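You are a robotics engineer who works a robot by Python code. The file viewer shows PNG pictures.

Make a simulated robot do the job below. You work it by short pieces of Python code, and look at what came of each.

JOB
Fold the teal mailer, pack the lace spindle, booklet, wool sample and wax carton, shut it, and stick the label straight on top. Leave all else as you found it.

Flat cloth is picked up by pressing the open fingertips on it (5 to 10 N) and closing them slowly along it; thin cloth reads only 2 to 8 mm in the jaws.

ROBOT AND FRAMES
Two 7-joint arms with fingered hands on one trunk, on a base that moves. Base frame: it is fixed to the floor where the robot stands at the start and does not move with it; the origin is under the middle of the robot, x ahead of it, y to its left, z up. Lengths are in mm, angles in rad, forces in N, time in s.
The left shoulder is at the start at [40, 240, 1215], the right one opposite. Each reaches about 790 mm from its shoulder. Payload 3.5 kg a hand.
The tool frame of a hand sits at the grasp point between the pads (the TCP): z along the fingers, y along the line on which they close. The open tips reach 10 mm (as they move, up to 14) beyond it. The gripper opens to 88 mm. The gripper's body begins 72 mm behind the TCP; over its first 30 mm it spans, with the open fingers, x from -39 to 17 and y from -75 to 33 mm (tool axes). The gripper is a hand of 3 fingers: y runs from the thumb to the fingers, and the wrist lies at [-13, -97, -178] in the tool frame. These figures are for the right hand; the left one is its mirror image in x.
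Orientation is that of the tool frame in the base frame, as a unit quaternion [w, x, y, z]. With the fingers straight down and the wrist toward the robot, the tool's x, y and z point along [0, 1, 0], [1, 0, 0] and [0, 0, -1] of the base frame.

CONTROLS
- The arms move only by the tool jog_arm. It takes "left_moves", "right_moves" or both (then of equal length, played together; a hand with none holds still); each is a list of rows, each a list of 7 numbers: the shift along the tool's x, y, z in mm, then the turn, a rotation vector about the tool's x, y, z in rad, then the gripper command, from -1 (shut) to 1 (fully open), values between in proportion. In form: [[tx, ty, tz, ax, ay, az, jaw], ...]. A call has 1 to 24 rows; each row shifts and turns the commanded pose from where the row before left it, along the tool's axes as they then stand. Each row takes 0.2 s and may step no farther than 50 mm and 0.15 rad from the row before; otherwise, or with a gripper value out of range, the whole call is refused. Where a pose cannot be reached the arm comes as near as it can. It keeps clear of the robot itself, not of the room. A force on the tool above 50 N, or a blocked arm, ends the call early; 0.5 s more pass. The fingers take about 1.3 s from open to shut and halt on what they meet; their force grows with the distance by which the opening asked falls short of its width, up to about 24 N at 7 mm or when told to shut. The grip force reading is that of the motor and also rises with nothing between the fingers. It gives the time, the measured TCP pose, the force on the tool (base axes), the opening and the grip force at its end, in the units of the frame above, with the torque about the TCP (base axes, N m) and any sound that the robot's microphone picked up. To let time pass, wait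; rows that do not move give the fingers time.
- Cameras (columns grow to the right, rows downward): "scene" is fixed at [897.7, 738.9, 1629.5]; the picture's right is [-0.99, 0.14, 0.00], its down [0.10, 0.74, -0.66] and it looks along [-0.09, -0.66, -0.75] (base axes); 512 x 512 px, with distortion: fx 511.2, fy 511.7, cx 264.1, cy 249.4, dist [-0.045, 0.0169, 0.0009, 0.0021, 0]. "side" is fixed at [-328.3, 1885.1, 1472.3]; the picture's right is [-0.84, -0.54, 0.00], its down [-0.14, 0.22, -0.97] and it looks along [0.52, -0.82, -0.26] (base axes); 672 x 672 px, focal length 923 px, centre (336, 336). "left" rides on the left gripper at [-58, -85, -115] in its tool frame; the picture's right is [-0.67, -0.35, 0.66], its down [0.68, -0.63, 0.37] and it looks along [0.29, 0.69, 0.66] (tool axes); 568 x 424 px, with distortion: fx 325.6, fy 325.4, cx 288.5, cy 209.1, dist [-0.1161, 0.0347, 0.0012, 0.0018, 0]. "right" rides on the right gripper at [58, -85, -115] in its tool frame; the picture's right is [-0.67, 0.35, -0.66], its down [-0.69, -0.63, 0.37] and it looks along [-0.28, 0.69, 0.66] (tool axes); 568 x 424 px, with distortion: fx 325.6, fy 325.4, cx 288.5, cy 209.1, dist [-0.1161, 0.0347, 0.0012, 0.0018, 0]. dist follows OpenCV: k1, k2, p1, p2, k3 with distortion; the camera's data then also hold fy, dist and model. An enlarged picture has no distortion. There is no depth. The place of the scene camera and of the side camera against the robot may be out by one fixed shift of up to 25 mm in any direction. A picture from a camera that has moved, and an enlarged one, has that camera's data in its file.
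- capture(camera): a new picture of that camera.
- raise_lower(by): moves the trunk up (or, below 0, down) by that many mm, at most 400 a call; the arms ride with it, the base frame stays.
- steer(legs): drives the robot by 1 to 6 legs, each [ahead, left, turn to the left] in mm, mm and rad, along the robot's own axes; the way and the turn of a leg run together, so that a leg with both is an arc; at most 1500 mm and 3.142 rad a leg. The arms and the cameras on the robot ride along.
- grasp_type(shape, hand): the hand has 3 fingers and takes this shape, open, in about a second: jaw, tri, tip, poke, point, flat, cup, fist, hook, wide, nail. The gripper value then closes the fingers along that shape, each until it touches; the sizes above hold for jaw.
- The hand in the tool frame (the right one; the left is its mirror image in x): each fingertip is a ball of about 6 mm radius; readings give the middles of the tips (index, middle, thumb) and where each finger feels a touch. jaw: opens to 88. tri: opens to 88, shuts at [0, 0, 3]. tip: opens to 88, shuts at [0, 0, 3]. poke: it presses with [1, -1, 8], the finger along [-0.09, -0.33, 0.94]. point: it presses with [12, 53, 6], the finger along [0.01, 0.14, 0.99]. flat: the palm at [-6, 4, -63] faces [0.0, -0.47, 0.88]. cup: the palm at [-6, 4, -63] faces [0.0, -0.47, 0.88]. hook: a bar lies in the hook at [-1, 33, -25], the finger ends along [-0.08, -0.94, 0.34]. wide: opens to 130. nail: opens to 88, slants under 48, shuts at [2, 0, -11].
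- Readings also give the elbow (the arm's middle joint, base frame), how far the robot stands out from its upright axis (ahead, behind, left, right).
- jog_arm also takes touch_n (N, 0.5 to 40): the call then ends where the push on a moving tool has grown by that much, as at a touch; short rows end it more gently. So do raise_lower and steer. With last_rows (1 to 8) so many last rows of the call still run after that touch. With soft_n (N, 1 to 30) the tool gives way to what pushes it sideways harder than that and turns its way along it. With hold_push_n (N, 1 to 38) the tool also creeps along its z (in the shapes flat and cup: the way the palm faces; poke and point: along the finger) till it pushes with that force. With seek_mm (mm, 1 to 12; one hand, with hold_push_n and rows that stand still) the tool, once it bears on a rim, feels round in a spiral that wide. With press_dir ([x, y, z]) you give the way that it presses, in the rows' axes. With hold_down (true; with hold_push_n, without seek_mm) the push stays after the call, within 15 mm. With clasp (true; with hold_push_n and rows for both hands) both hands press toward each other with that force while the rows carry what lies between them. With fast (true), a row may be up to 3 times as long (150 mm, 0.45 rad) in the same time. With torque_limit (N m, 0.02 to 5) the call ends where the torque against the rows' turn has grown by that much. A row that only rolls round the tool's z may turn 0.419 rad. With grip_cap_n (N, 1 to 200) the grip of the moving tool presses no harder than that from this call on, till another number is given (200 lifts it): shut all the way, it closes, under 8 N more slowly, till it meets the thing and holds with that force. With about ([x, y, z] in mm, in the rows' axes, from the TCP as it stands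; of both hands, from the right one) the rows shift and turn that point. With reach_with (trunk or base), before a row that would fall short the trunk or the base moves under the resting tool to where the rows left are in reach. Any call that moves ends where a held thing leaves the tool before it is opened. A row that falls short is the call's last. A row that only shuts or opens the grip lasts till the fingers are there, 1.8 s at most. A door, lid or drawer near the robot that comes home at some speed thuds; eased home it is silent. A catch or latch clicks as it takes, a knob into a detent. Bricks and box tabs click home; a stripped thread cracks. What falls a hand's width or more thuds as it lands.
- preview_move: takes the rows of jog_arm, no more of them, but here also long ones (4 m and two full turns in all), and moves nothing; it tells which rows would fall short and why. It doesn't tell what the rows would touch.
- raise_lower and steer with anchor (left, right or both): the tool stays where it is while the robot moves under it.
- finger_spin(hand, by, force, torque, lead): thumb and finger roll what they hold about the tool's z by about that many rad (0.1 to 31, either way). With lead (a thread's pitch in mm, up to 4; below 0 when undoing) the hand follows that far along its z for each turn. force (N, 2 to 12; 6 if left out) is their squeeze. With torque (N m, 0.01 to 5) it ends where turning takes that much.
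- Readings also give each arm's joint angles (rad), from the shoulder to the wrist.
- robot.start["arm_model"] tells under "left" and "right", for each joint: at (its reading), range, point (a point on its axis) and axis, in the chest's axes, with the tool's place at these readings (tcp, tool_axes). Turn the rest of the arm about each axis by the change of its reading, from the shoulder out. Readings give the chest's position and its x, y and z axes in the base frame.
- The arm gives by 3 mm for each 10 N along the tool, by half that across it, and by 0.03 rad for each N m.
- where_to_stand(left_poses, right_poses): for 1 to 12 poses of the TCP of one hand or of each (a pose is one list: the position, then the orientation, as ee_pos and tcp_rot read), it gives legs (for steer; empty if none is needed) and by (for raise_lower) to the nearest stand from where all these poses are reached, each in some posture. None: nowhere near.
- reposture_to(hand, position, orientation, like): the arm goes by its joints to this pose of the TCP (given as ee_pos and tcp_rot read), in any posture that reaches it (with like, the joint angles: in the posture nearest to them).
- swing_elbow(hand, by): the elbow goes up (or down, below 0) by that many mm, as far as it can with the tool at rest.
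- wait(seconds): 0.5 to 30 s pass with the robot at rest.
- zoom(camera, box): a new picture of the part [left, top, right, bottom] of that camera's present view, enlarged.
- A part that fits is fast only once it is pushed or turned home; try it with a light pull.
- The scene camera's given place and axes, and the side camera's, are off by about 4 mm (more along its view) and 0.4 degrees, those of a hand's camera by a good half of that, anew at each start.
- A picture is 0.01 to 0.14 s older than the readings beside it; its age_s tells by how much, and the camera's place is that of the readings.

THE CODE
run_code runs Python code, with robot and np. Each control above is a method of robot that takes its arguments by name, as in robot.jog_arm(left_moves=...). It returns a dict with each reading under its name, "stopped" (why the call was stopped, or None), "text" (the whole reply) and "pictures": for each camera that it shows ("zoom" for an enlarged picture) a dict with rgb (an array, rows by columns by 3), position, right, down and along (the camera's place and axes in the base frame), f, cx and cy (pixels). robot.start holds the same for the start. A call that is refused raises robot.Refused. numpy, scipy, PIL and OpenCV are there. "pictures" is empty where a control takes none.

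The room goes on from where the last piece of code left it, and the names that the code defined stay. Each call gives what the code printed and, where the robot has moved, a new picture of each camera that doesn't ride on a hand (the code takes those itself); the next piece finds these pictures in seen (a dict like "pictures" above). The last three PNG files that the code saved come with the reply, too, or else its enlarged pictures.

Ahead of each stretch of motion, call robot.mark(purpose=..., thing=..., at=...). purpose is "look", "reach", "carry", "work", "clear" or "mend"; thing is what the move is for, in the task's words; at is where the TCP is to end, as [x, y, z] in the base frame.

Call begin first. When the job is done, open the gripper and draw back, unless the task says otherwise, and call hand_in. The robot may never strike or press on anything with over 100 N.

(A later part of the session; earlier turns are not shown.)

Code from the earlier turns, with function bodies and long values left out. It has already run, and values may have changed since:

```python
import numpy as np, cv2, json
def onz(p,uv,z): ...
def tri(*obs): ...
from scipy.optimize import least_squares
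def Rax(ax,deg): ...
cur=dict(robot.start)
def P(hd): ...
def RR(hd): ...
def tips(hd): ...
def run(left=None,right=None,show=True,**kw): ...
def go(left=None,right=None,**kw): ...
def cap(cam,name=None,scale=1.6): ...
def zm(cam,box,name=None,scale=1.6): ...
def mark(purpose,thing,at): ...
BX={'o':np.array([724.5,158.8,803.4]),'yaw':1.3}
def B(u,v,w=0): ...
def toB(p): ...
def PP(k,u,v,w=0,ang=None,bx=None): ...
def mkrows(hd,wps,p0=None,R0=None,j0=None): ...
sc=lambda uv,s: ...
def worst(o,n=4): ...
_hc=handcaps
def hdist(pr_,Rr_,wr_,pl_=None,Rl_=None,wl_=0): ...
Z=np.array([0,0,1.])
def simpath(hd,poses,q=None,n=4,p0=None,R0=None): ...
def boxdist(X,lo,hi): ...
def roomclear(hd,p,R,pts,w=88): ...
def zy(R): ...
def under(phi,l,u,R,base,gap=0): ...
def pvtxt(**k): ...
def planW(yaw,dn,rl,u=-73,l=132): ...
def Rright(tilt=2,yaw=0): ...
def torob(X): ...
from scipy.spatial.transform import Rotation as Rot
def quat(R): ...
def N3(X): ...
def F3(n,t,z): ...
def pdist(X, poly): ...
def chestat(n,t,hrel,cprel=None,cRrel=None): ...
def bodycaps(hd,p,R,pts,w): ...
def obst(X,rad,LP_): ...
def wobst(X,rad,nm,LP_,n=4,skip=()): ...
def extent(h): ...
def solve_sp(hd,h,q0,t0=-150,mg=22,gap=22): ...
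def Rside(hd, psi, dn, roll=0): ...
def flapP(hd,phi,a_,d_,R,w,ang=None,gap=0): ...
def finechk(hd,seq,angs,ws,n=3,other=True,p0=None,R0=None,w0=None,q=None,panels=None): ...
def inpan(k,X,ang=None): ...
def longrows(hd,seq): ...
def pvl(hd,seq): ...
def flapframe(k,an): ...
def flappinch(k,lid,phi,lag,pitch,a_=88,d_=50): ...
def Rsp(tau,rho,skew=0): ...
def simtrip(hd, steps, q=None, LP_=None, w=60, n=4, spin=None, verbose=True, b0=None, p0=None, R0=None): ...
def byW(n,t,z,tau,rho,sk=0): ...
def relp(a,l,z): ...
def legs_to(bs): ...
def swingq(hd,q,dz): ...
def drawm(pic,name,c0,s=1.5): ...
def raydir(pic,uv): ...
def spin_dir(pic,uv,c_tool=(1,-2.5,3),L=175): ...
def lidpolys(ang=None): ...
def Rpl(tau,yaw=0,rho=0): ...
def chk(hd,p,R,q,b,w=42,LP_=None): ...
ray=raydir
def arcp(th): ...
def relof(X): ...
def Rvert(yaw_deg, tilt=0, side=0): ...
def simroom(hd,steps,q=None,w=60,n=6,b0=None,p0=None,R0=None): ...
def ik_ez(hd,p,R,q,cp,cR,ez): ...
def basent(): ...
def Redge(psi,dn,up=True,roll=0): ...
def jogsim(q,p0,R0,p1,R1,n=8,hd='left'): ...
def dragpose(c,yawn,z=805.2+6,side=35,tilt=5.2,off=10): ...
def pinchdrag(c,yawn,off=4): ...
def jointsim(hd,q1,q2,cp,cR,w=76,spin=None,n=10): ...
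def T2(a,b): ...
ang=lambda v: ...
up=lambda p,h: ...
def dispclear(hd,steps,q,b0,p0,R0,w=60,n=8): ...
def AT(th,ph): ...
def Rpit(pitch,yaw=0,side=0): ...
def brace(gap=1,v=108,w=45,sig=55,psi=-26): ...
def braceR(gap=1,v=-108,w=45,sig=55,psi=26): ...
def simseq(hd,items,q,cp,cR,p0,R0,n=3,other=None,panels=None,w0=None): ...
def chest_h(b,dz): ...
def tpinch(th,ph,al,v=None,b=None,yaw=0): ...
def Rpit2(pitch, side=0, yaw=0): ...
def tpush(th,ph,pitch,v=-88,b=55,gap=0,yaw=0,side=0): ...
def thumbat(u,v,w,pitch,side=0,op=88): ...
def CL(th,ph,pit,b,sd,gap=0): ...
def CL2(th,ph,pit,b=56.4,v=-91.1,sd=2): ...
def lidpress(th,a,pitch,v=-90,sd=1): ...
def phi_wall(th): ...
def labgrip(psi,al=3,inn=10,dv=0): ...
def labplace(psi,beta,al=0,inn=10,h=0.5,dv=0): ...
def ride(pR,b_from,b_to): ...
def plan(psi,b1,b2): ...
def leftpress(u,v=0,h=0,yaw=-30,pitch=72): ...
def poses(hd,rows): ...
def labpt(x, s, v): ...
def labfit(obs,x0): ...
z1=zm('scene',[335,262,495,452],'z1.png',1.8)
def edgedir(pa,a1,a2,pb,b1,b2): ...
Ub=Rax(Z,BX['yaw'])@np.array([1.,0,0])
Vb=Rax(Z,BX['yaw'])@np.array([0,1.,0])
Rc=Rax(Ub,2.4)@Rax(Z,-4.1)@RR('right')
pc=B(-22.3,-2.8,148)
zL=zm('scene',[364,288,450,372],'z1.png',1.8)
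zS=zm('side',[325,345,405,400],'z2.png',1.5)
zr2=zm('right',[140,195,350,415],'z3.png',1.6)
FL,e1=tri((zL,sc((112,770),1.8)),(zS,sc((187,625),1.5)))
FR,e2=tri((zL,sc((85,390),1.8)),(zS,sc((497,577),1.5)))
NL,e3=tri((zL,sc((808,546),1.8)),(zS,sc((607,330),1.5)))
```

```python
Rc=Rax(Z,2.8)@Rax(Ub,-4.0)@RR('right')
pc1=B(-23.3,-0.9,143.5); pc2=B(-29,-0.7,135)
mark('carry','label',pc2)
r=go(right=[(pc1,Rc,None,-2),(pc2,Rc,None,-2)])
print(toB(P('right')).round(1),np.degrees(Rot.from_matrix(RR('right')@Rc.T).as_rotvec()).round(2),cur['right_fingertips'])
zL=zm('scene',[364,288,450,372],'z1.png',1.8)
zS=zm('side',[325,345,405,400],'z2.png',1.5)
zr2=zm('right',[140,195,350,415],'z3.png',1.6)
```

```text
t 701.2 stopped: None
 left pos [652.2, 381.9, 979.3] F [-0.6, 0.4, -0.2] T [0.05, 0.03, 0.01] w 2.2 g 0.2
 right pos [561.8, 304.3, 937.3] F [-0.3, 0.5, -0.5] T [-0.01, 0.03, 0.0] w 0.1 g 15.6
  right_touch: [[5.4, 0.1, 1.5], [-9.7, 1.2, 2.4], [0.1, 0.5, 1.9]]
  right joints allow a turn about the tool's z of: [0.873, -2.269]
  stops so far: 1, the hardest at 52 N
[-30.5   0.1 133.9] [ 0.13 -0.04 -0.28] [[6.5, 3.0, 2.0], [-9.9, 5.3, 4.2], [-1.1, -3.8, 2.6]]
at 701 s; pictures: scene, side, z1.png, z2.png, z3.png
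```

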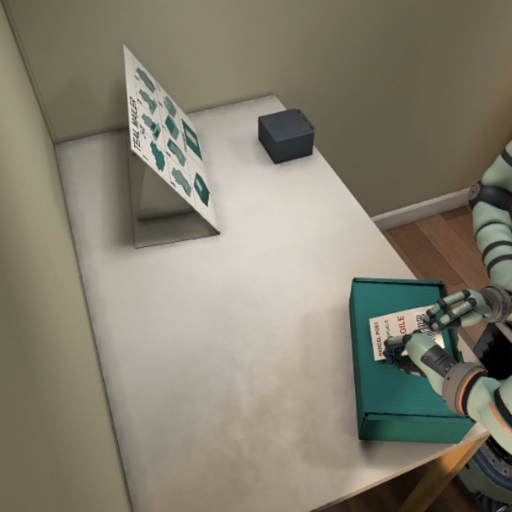

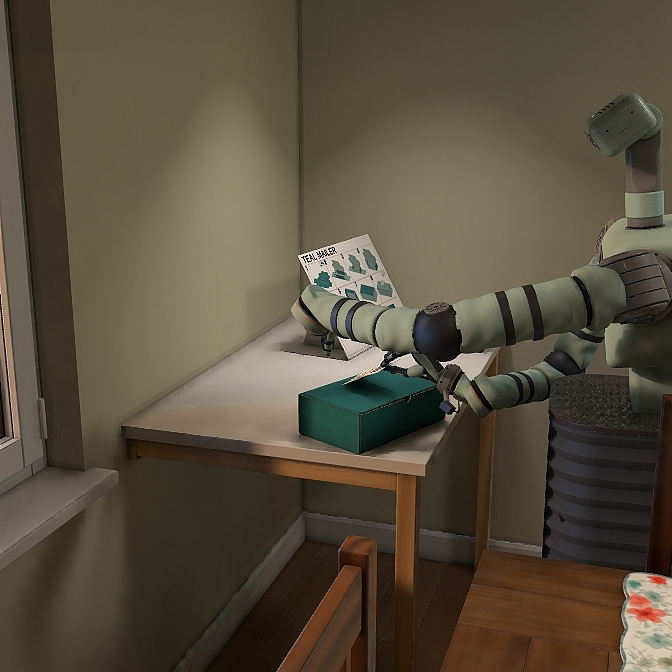

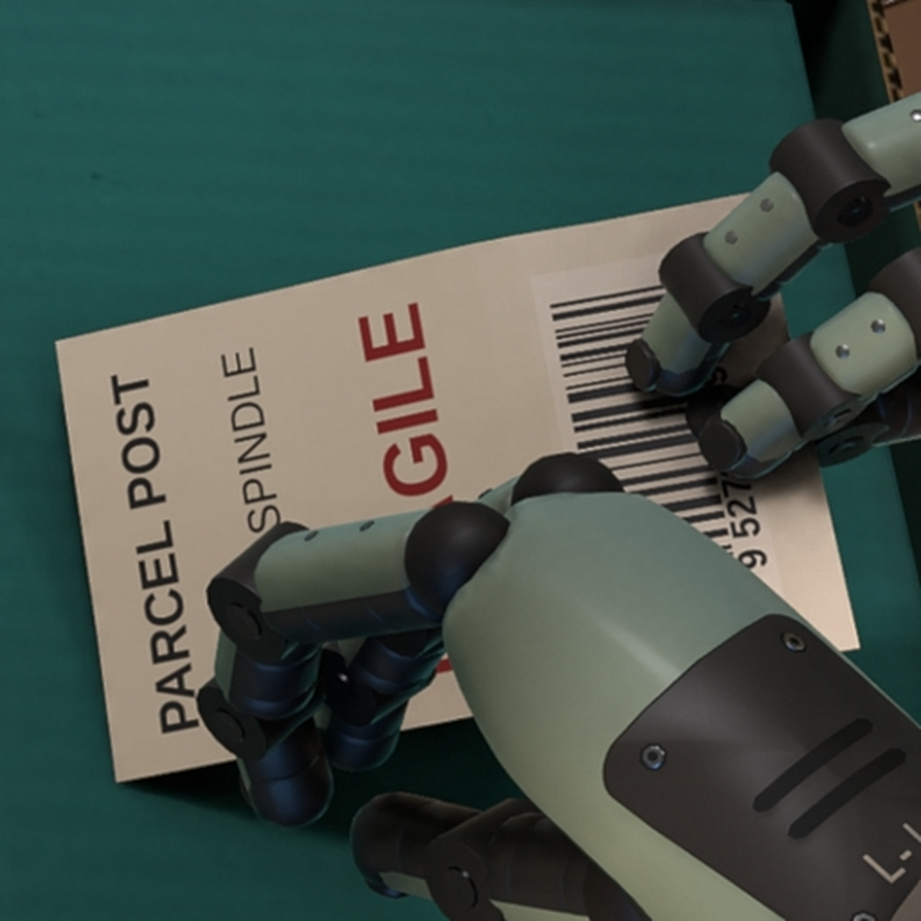

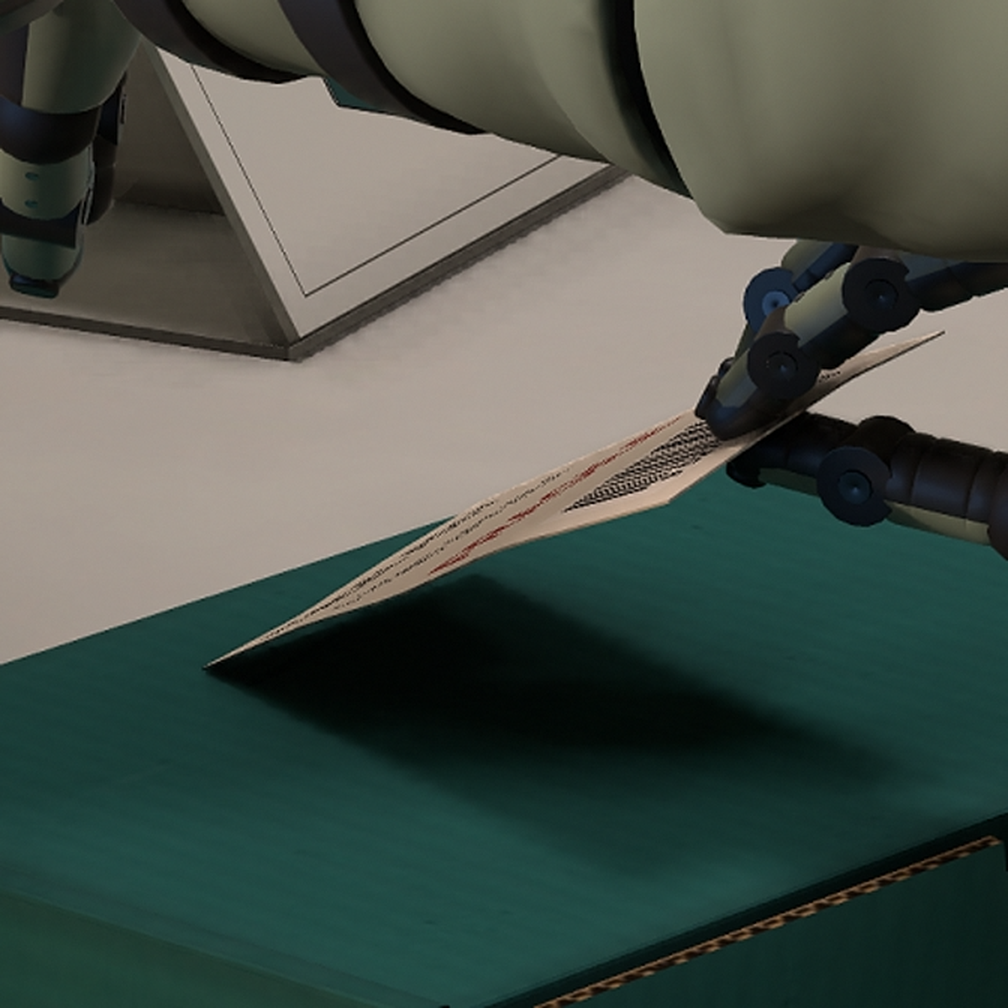

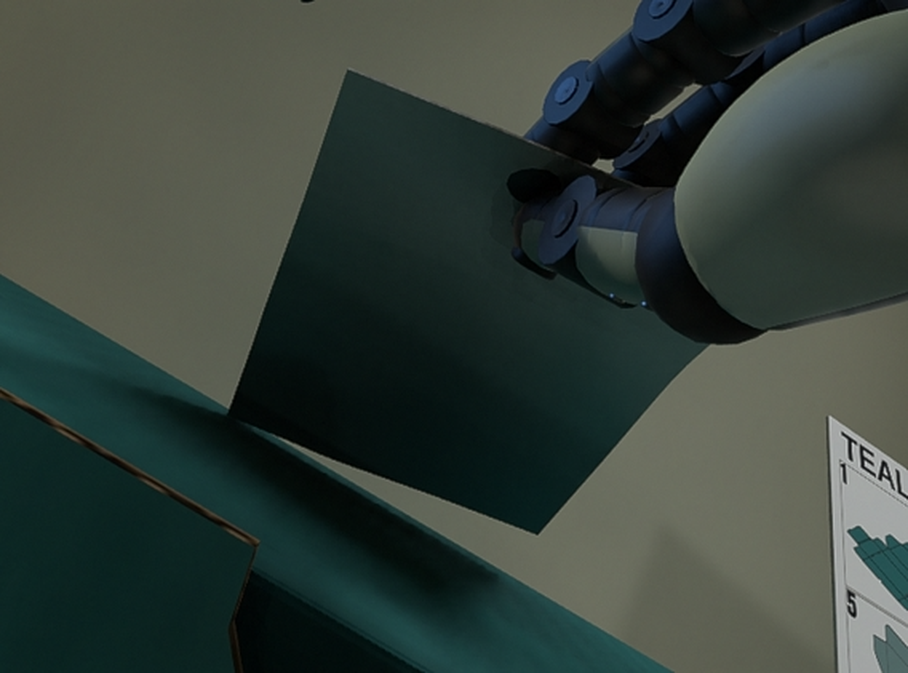

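```python
FL,e1=tri((zL,sc((116,783),1.8)),(zS,sc((203,668),1.5))); NL,e3=tri((zL,sc((860,648),1.8)),(zS,sc((667,503),1.5)))
FR,e2=tri((zL,sc((55,341),1.8)),(zr2,sc((538,535),1.6)))
print(toB(FL).round(1),e1,toB(FR).round(1),e2,toB(NL).round(1),e3,np.linalg.norm(FL-FR))
ya,ro=edgedir(zL,sc((116,783),1.8),sc((55,341),1.8),zr2,sc((228,415),1.6),sc((538,535),1.6)); print(ya,ro)
print([toB(t).round(1) for t in tips('right')])
e=np.array([-np.sin(np.radians(ya))*np.cos(np.radians(ro)),np.cos(np.radians(ya))*np.cos(np.radians(ro)),np.sin(np.radians(ro))])
fm=toB(FL)-e*38.1; nm_=toB(NL)-e*38.1; print('far mid',fm.round(1),'near mid',nm_.round(1),'axis yaw',np.degrees(np.arctan2((fm-nm_)[1],(fm-nm_)[0])))
```

```text
[61.3 37.2 82.9] [0.2, 0.2] [ 66.4 -37.7  94.6] [0.3, 0.3] [-40.5  38.2 133.9] [0.2, 0.2] 76.01018780438763
3.79 -8.28
[array([-30.2,   6.9, 136.8]), array([-21.5,  -7.3, 136.8]), array([-28.9,  -0. , 129.4])]
far mid [63.8 -0.4 88.4] near mid [-38.    0.5 139.4] axis yaw -0.5415485970031408
at 701 s; pictures: none, as the robot has not moved
```

```python
def thumbpress(u,v=0,h=0,yaw=-50,pitch=65):
    R=Rvert(BX['yaw']+yaw,90-pitch); c=PP('lid',165+86.4-u,v,-3)+Z*(7+h)
    return c-R@np.array([-0.3,-8,2.6]),R
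Rc=Rax(Ub,2.5)@RR('right'); pc=B(-36,0.3,116.5)
lp=thumbpress(47,0,16)
print(worst(hdist(pc,Rc,2,thumbpress(47,0,0)[0],lp[1],2),3))
m=min(np.hypot(max(-88-toB(pc+Rc@(a+(b-a)*s))[0],0),max(toB(pc+Rc@(a+(b-a)*s))[2]-81,0))-r_ for n,a,b,r_ in _hc('right',10) for s in np.linspace(0,1,9)); print('right clear',m)
Rr=mkrows('right',[(pc,Rc,None,-5)]); Ll=mkrows('left',[(lp[0]+Z*20+Vb*8,lp[1],None,-3),(lp[0],lp[1],None,-2)])
print(robot.preview_move(left_moves=Ll,right_moves=Rr)['text'].split('\n')[0])
mark('carry','label',pc)
r=run(left=Ll,right=Rr)
print(toB(P('right')).round(1),[toB(t).round(1) for t in tips('left')],cur['right_fingertips'])
zL=zm('scene',[364,288,450,372],'z1.png',1.8)
zS=zm('side',[325,345,405,400],'z2.png',1.5)
PLt=cap('left','pl.png',1.6)
```

```text
[('i1/cam', 33.7), ('i2/cam', 34.6), ('i3/cam', 38.8)]
right clear 9.397279428624302
every row is in reach
t 702.5 stopped: None
 left pos [640.2, 282.9, 914.3] F [0.1, 0.3, -0.9] T [0.01, -0.01, 0.01] w 2.2 g 0.0
 right pos [556.8, 305.6, 920.5] F [0.4, 0.1, -0.5] T [0.0, 0.02, -0.03] w 0.1 g 15.3
  right_touch: [[6.2, 0.3, 1.4], [-10.5, 1.0, 2.4], [0.2, 0.2, 1.1]]
  left joints allow a turn about the tool's z of: [0.524, -0.349]
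  right joints allow a turn about the tool's z of: [0.873, -2.269]
  stops so far: 1, the hardest at 52 N
[-35.6   0.4 117.1] [array([ 52.1, -15.9, 110.6]), array([ 62.5,  -6.4, 111.5]), array([ 46.3,  -2.2, 105.2])] [[6.5, 3.0, 2.0], [-10.4, 3.5, 3.6], [0.3, -4.1, 2.4]]
at 702 s; pictures: scene, side, z1.png, z2.png, pl.png
```

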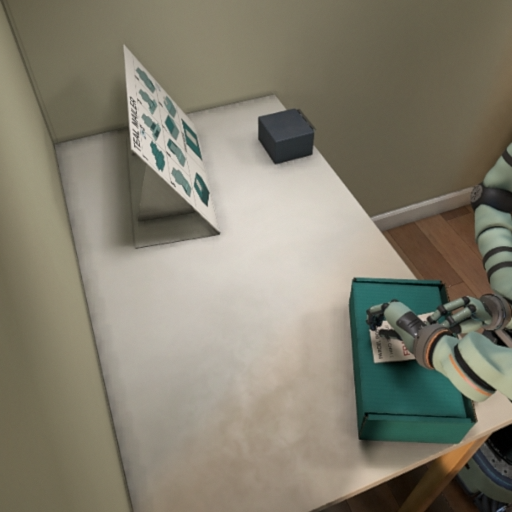

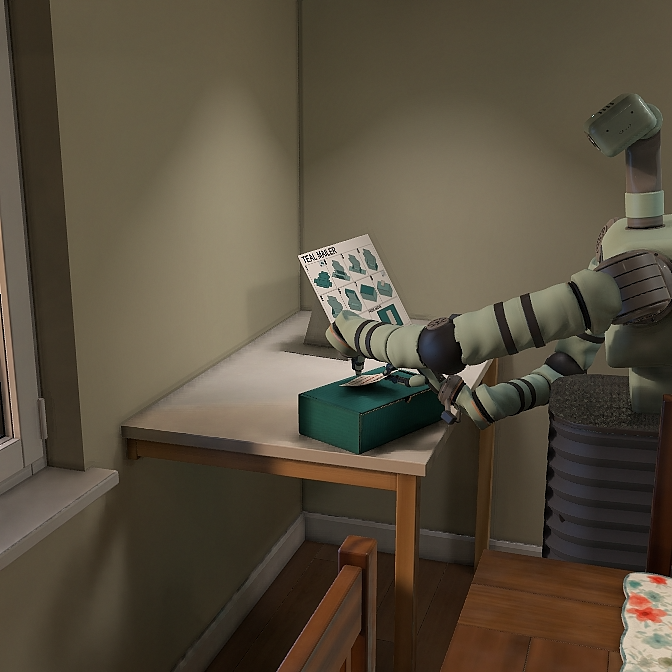

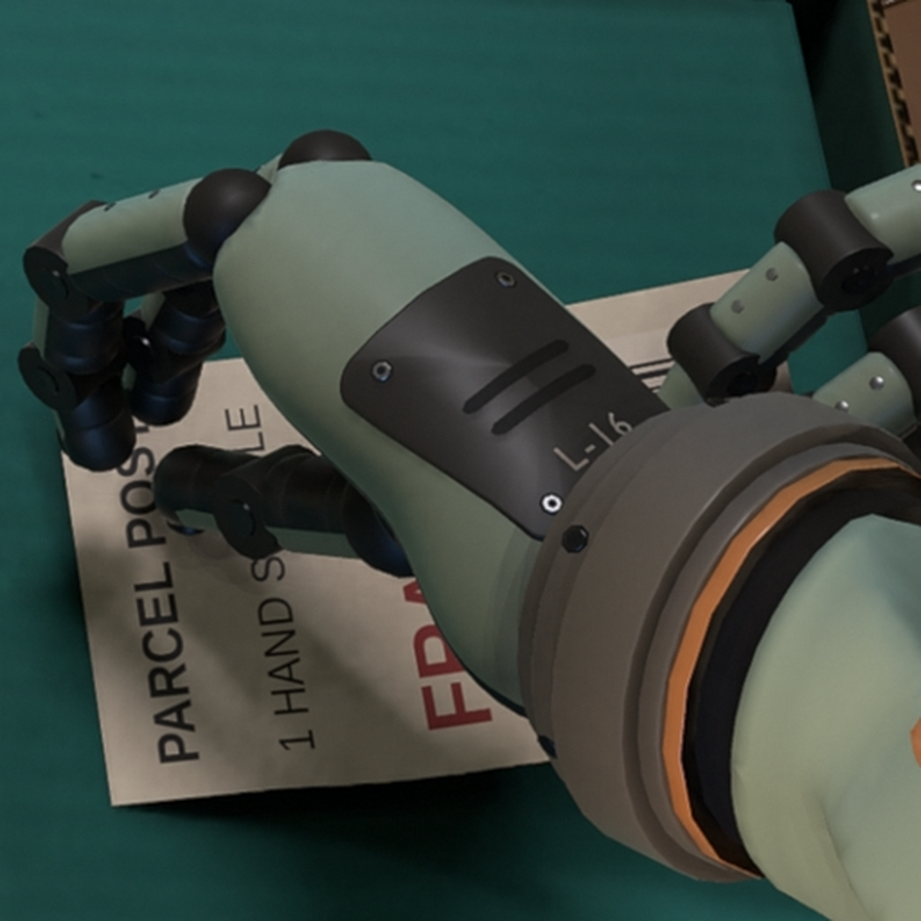

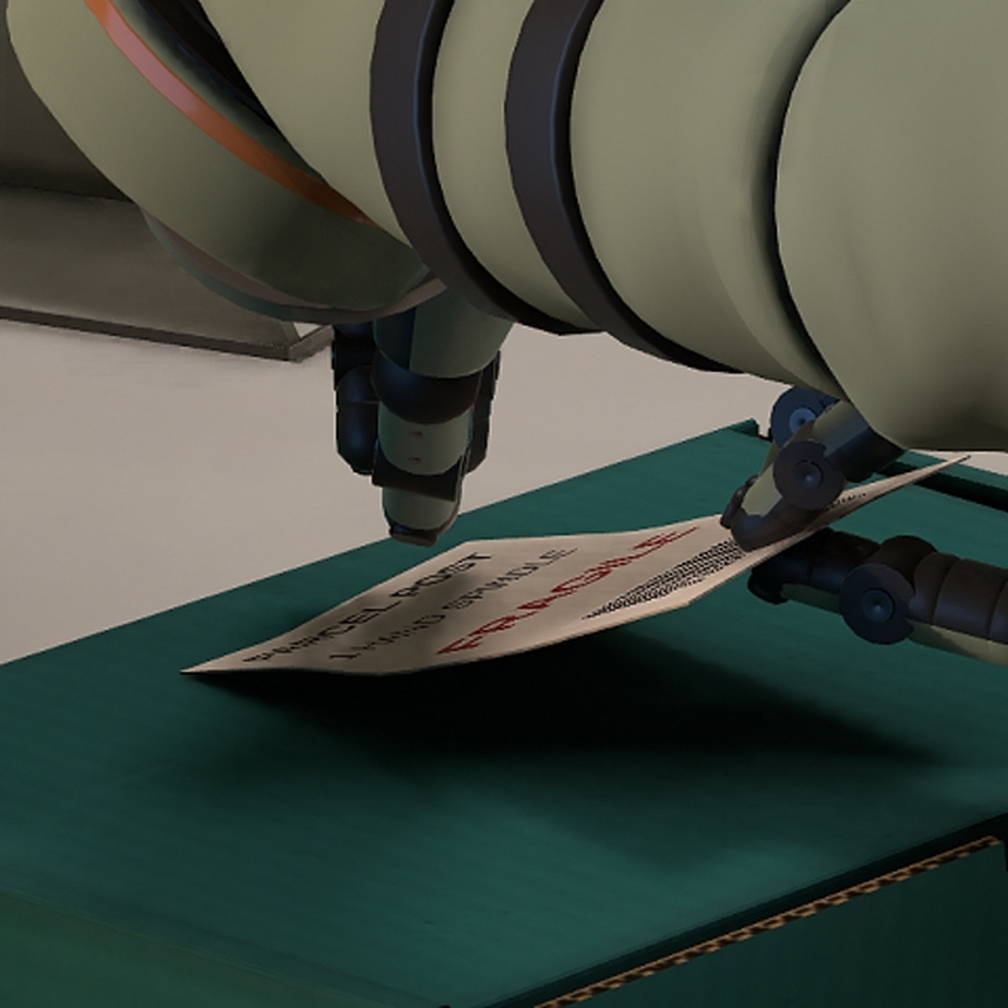

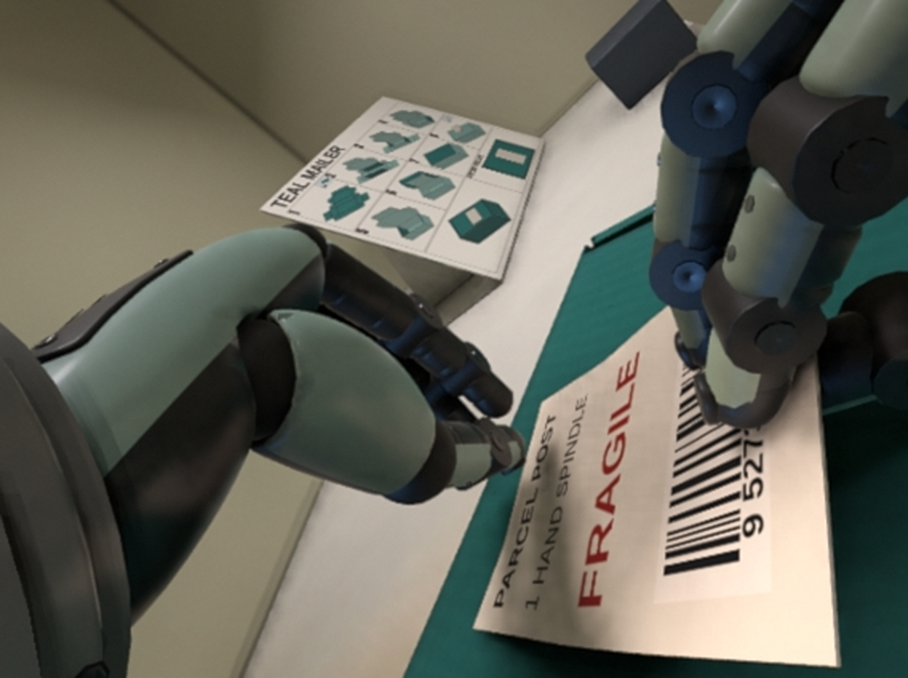

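```python
FL,e1=tri((zL,sc((112,805),1.8)),(zS,sc((180,671),1.5))); FLb,e1b=tri((PLt,sc((473,628),1.6)),(zS,sc((180,671),1.5)))
FR,e2=tri((PLt,sc((541,402),1.6)),(zS,sc((470,541),1.5))); NL,e3=tri((PLt,sc((841,667),1.6)),(zS,sc((689,603),1.5)))
print(toB(FL).round(1),e1,toB(FLb).round(1),e1b,toB(FR).round(1),e2,toB(NL).round(1),e3)
ya,ro=edgedir(zL,sc((112,805),1.8),sc((60,440),1.8),zS,sc((180,671),1.5),sc((470,541),1.5)); print(ya,ro)
print('FLc',toB(tri((PLt,sc((473,628),1.6)),(zL,sc((112,805),1.8)))[0]).round(1))
print(edgedir(zL,sc((112,805),1.8),sc((60,440),1.8),PLt,sc((473,628),1.6),sc((541,402),1.6)))
e=np.array([-np.sin(np.radians(ya))*np.cos(np.radians(ro)),np.cos(np.radians(ya))*np.cos(np.radians(ro)),np.sin(np.radians(ro))])
# near corners from the side camera alone, given the edge direction and the label's width
def f(x):
    r=[]
    for uv,s in (((689,603),1),((968,455),-1)):
        X=B(*(x+e*38.1*s)); o,d=ray(zS,sc(uv,1.5)); r+=list((X-o)-d*((X-o)@d))
    X=B(*(x+e*38.1)); o,d=ray(PLt,sc((841,667),1.6)); r+=list((X-o)-d*((X-o)@d))
    return r
s=least_squares(f,[-44,0,120.]); fm=toB(FL)-e*38.1; print('near mid',s.x.round(1),np.round(s.fun,1),'far mid',fm.round(1))
```

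```text
[62.4 41.4 83.2] [0.0, 0.0] [62.  40.8 82.1] [1.2, 1.2] [ 67.  -36.8  86.1] [0.9, 0.9] [-48.2  39.1 118.6] [1.7, 1.7]
2.87 -3.17
FLc [61.9 40.4 80.9]
(np.float64(2.98), np.float64(-3.65))
near mid [-45.9   2.  122.2] [-0.5 -0.6  0.9 -1.9 -0.5 -1.4  2.4  1.2  0.6] far mid [64.3  3.4 85.3]
at 702 s; pictures: none, as the robot has not moved
```

```python
Rc2=Rax(Z,-1.6)@Rax(Ub,1.0)@RR('right'); pc=P('right').copy()
lp=thumbpress(47,1,2.5)
mark('work','label',lp[0])
r=go(left=[(lp[0],lp[1],None,-4)],right=[(pc,Rc2,None,-1)])
print(toB(P('right')).round(1),[toB(t).round(1) for t in tips('left')],cur['right_fingertips'])
zL=zm('scene',[364,288,450,372],'z1.png',1.8)
zS=zm('side',[325,345,405,400],'z2.png',1.5)
PLt=cap('left','pl.png',1.6)
```

```text
t 703.6 stopped: None
 left pos [642.8, 285.1, 901.5] F [-0.4, 0.0, -0.1] T [0.0, -0.02, 0.0] w 2.2 g 0.1
 right pos [556.2, 305.9, 921.6] F [-1.1, -0.3, -0.4] T [0.0, 0.01, -0.03] w 0.1 g 15.3
  right_touch: [[3.6, 1.5, 2.2], [-10.1, 0.5, 1.9], [-0.3, -0.4, 1.2]]
  left joints allow a turn about the tool's z of: [0.524, -0.349]
  right joints allow a turn about the tool's z of: [0.873, -2.269]
  stops so far: 1, the hardest at 52 N
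[-36.3   0.6 118.2] [array([ 54.2, -13.3,  97.8]), array([64.7, -3.8, 98.7]), array([48.5,  0.5, 92.4])] [[4.4, 3.8, 1.7], [-9.6, 3.7, 2.5], [0.2, -4.0, 0.9]]
at 704 s; pictures: scene, side, z1.png, z2.png, pl.png
```

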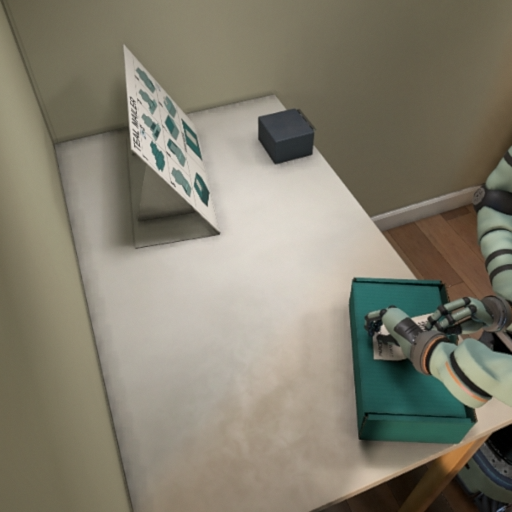

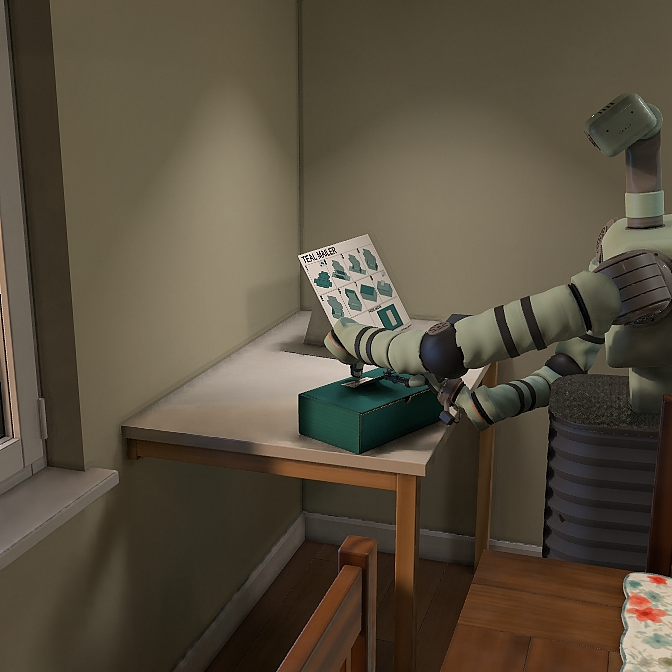

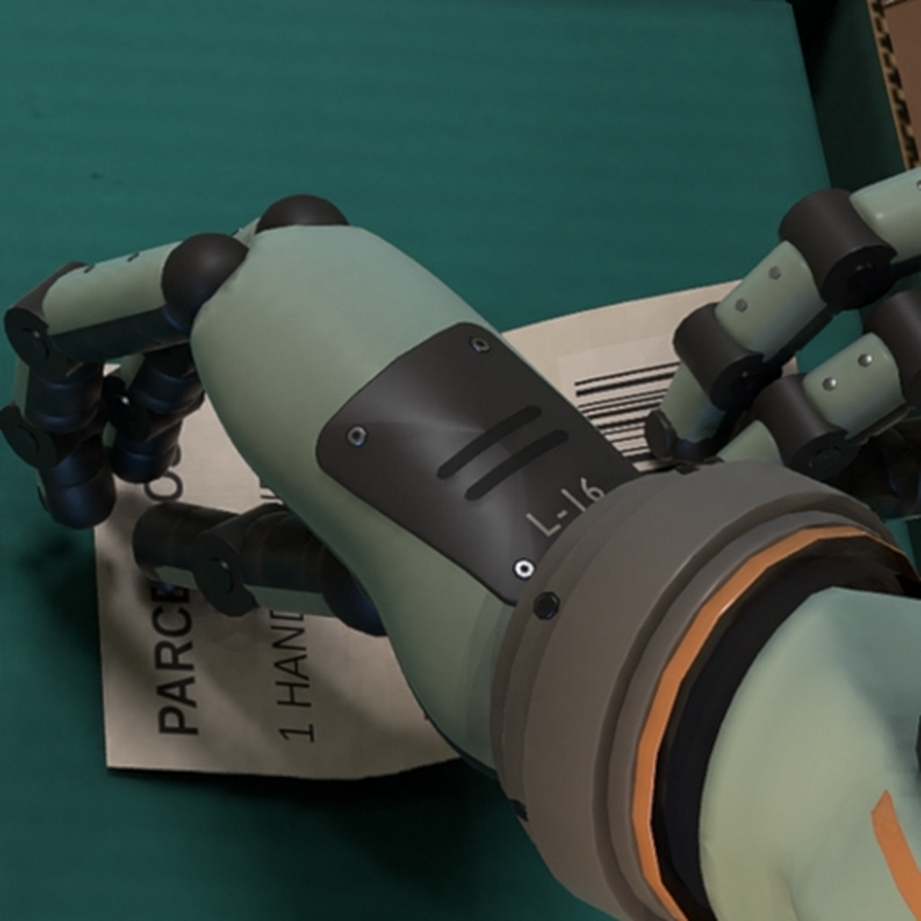

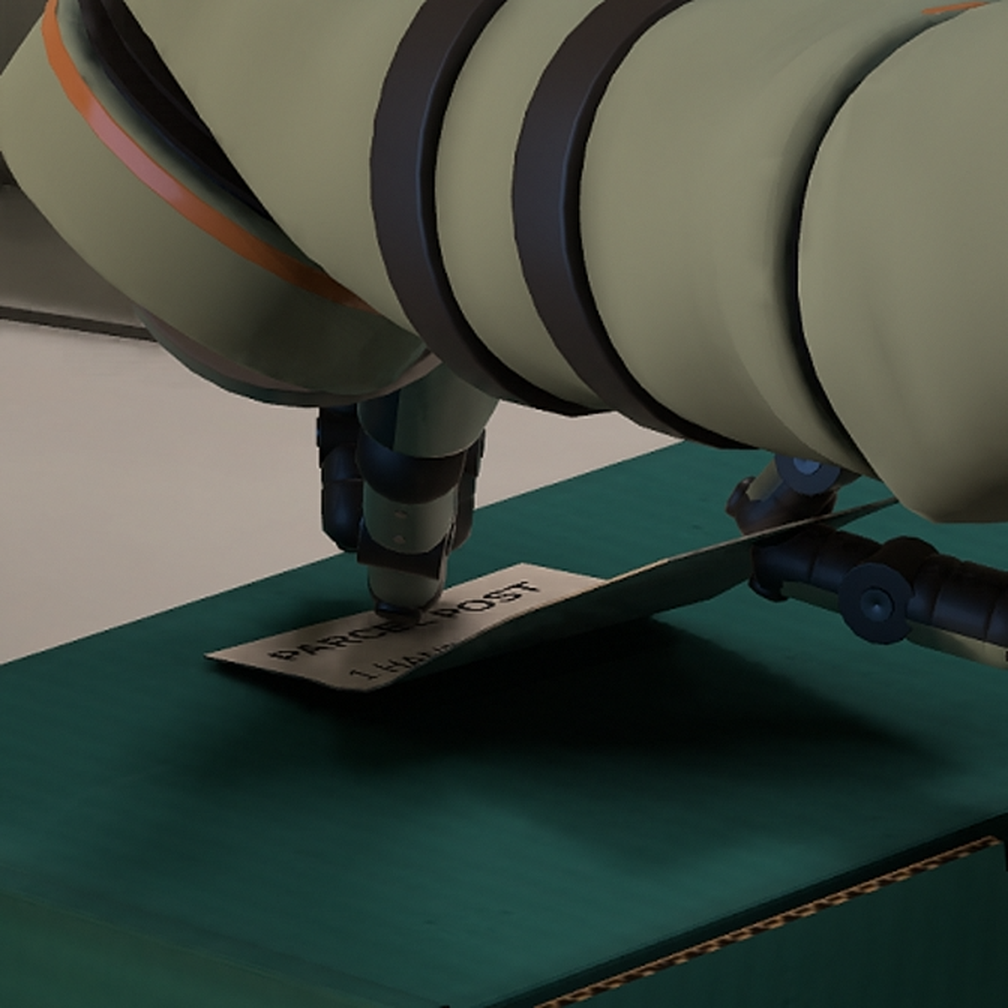

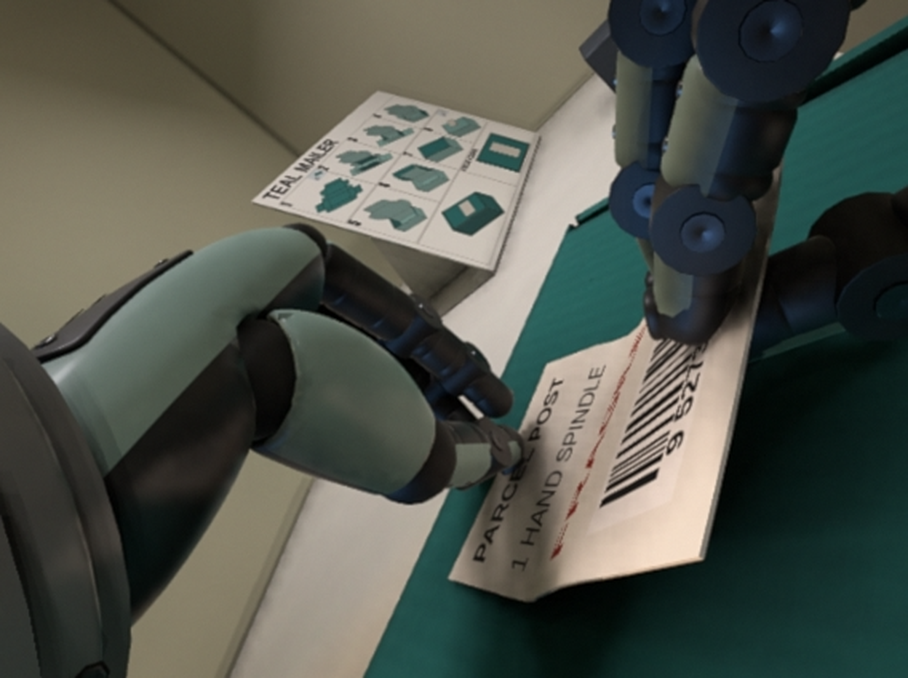

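```python
FL,e1=tri((zL,sc((106,767),1.8)),(zS,sc((203,657),1.5))); H2,e2=tri((zL,sc((345,779),1.8)),(zS,sc((365,690),1.5)))
FR,e3=tri((PLt,sc((547,361),1.6)),(zS,sc((523,564),1.5)))
print(toB(FL).round(1),e1,toB(H2).round(1),e2,toB(FR).round(1),e3)
print(edgedir(zL,sc((106,767),1.8),sc((94,530),1.8),zS,sc((203,657),1.5),sc((523,564),1.5)))
print(edgedir(PLt,sc((448,578),1.6),sc((547,361),1.6),zS,sc((203,657),1.5),sc((523,564),1.5)))
d=toB(FL)-toB(H2); print('left edge yaw',np.degrees(np.arctan2(d[1],d[0])))
print([toB(t).round(1) for t in tips('right')])
```

```text
[62.9 35.3 84. ] [0.0, 0.0] [26.1 36.5 86.7] [0.5, 0.5] [ 61.8 -44.6  81.4] [0.9, 0.9]
(np.float64(-2.62), np.float64(0.47))
(np.float64(-2.93), np.float64(0.33))
left edge yaw -1.84149655113663
[array([-35.1,   5.2, 122. ]), array([-29.6,  -7.5, 119.6]), array([-36.7,   1.3, 114.2])]
at 704 s; pictures: none, as the robot has not moved
```

```python
Rc3=Rax(Z,1.6)@RR('right'); pc=B(-36.3,-2.0,116.5)
mark('work','label',pc)
r=go(right=[(pc,Rc3,None,-2)])
print(toB(P('right')).round(1),[toB(t).round(1) for t in tips('left')],cur['right_fingertips'])
zL=zm('scene',[364,288,450,372],'z1.png',1.8)
zS=zm('side',[325,345,405,400],'z2.png',1.5)
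PLt=cap('left','pl.png',1.6)
```

```text
t 704.5 stopped: None
 left pos [641.0, 286.1, 901.5] F [0.4, -0.3, 0.0] T [-0.01, -0.01, 0.05] w 2.2 g 0.0
 right pos [555.4, 302.2, 917.6] F [0.7, 0.1, -0.2] T [-0.01, 0.01, -0.04] w 0.1 g 15.2
  right_touch: [[4.7, 0.7, 1.7], [-8.1, 0.8, 1.8], [0.4, 0.5, 2.0]]
  right joints allow a turn about the tool's z of: [0.873, -2.443]
  stops so far: 1, the hardest at 52 N
[-36.4  -3.2 114.2] [array([ 52.3, -12.6,  97.8]), array([62.7, -3.1, 98.7]), array([46.5,  1.1, 92.4])] [[4.1, 3.6, 1.5], [-9.6, 3.7, 2.5], [0.2, -4.0, 0.9]]
at 704 s; pictures: scene, side, z1.png, z2.png, pl.png
```

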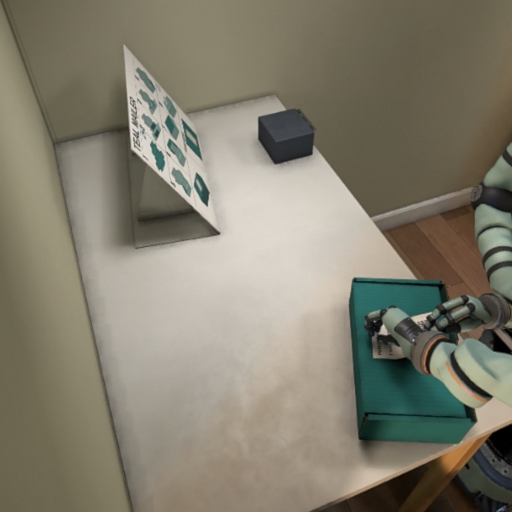

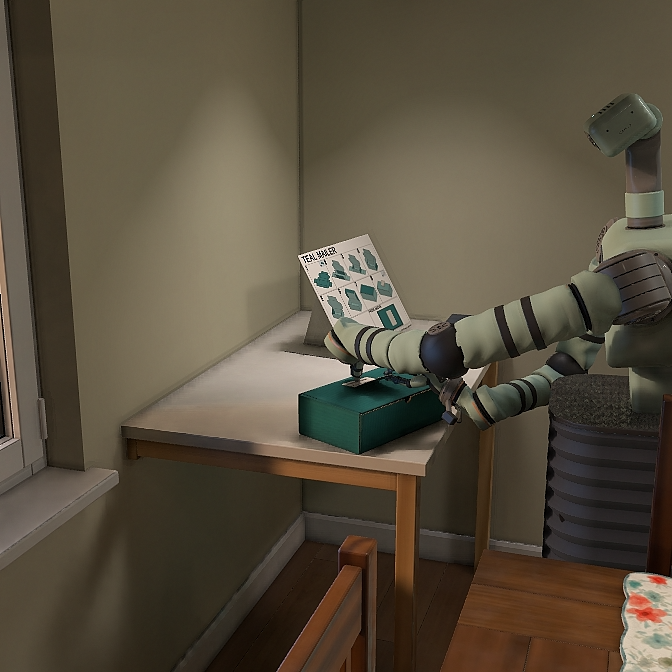

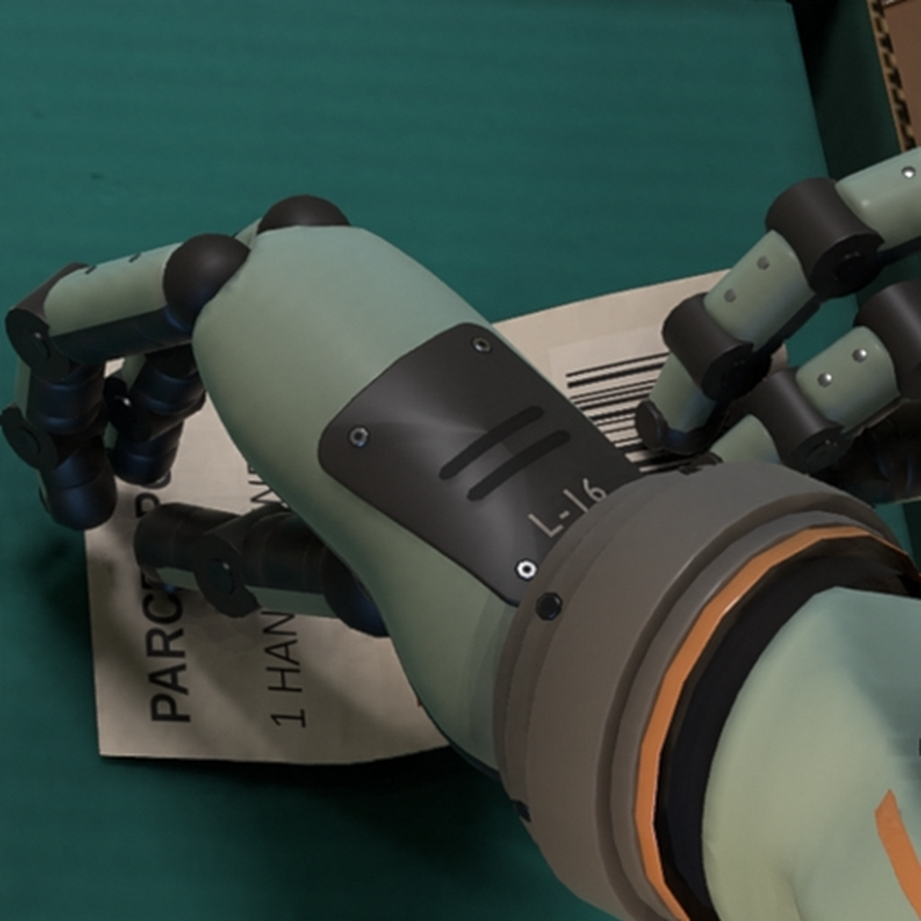

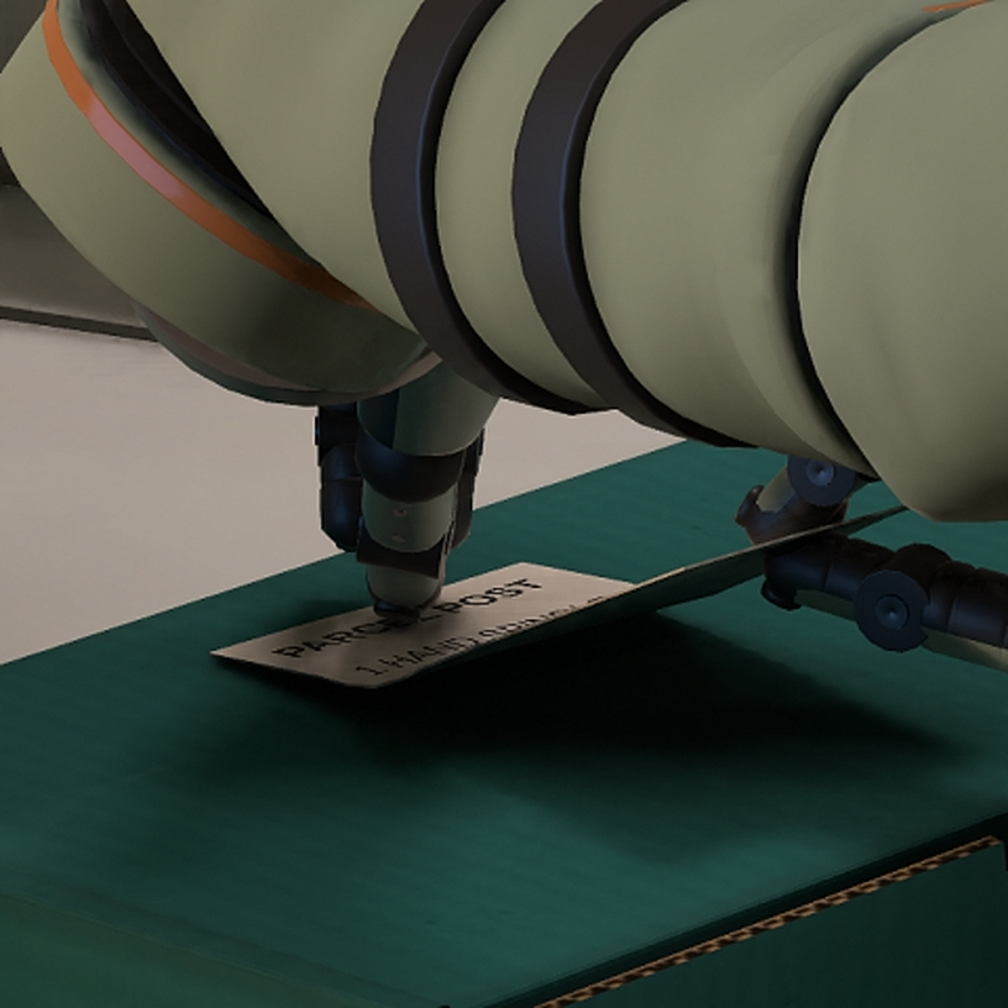

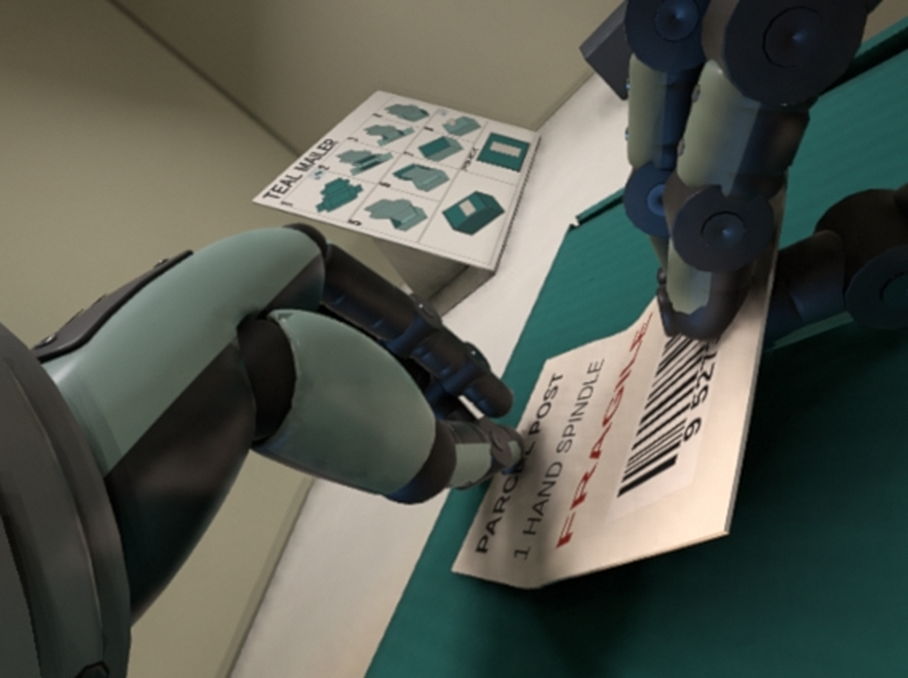

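```python
FL,e1=tri((zL,sc((99,755),1.8)),(zS,sc((209,653),1.5)))
print(toB(FL).round(1),e1)
print(edgedir(zL,sc((99,755),1.8),sc((84,530),1.8),zS,sc((209,653),1.5),sc((523,562),1.5)))
print(edgedir(PLt,sc((451,571),1.6),sc((549,358),1.6),zS,sc((209,653),1.5),sc((523,562),1.5)))
d=toB(onz(zL,sc((99,755),1.8),FL[2]))-toB(onz(zL,sc((300,764),1.8),FL[2]+2)); print('left edge yaw',np.degrees(np.arctan2(d[1],d[0])))
```

```text
[63.7 33.  84. ] [0.1, 0.1]
(np.float64(-1.84), np.float64(0.85))
(np.float64(-4.64), np.float64(-0.41))
left edge yaw -1.9550927688666726
at 704 s; pictures: none, as the robot has not moved
```

```python
Rc4=Rax(Z,2.2)@RR('right'); pc=P('right').copy()+Z*1.0
mark('work','label',P('left')-Z*3)
Rr=mkrows('right',[(pc,Rc4,None,-1),(pc,Rc4,None,-5)])
Ll=mkrows('left',[(None,None,None,-3),(P('left')-Z*4.5,None,None,-3)])
r=run(left=Ll,right=Rr,touch_n=3)
print(toB(P('right')).round(1),[toB(t).round(1) for t in tips('left')],cur['right_fingertips'])
zL=zm('scene',[364,288,450,372],'z1.png',1.8)
zS=zm('side',[325,345,405,400],'z2.png',1.5)
PLt=cap('left','pl.png',1.6)
```

```text
t 706.3 stopped: stopped in row 6 (left hand): the force on the tool changed by as much as was asked; the commanded pose now lies on the row's line, as far along as the tool got
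 left pos [642.4, 286.6, 899.3] F [-0.1, 0.6, 1.6] T [0.02, -0.04, 0.02] w 1.9 g 0.1
 right pos [555.9, 302.4, 919.8] F [0.2, -0.3, -0.1] T [-0.04, 0.0, -0.02] w 0.1 g 15.1
  left_touch: [None, None, [-2.8, -9.8, 9.8]]
  right_touch: [[2.7, 1.6, 1.7], [-7.2, 0.4, 1.8], [-0.1, 0.5, 2.6]]
  left joints allow a turn about the tool's z of: [0.524, -0.349]
  right joints allow a turn about the tool's z of: [1.047, -2.443]
  stops so far: 1, the hardest at 52 N
  stopped in row 6 (left hand): the force on the tool changed by as much as was asked; the commanded pose now lies on the row's line, as far along as the tool got
[-35.9  -2.9 116.4] [array([ 53.6, -11.9,  95.6]), array([64. , -2.4, 96.5]), array([49. ,  1.3, 89.4])] [[3.2, 4.2, 2.0], [-8.7, 4.4, 2.7], [0.8, -3.5, 0.9]]
at 706 s; pictures: scene, side, z1.png, z2.png, pl.png
```

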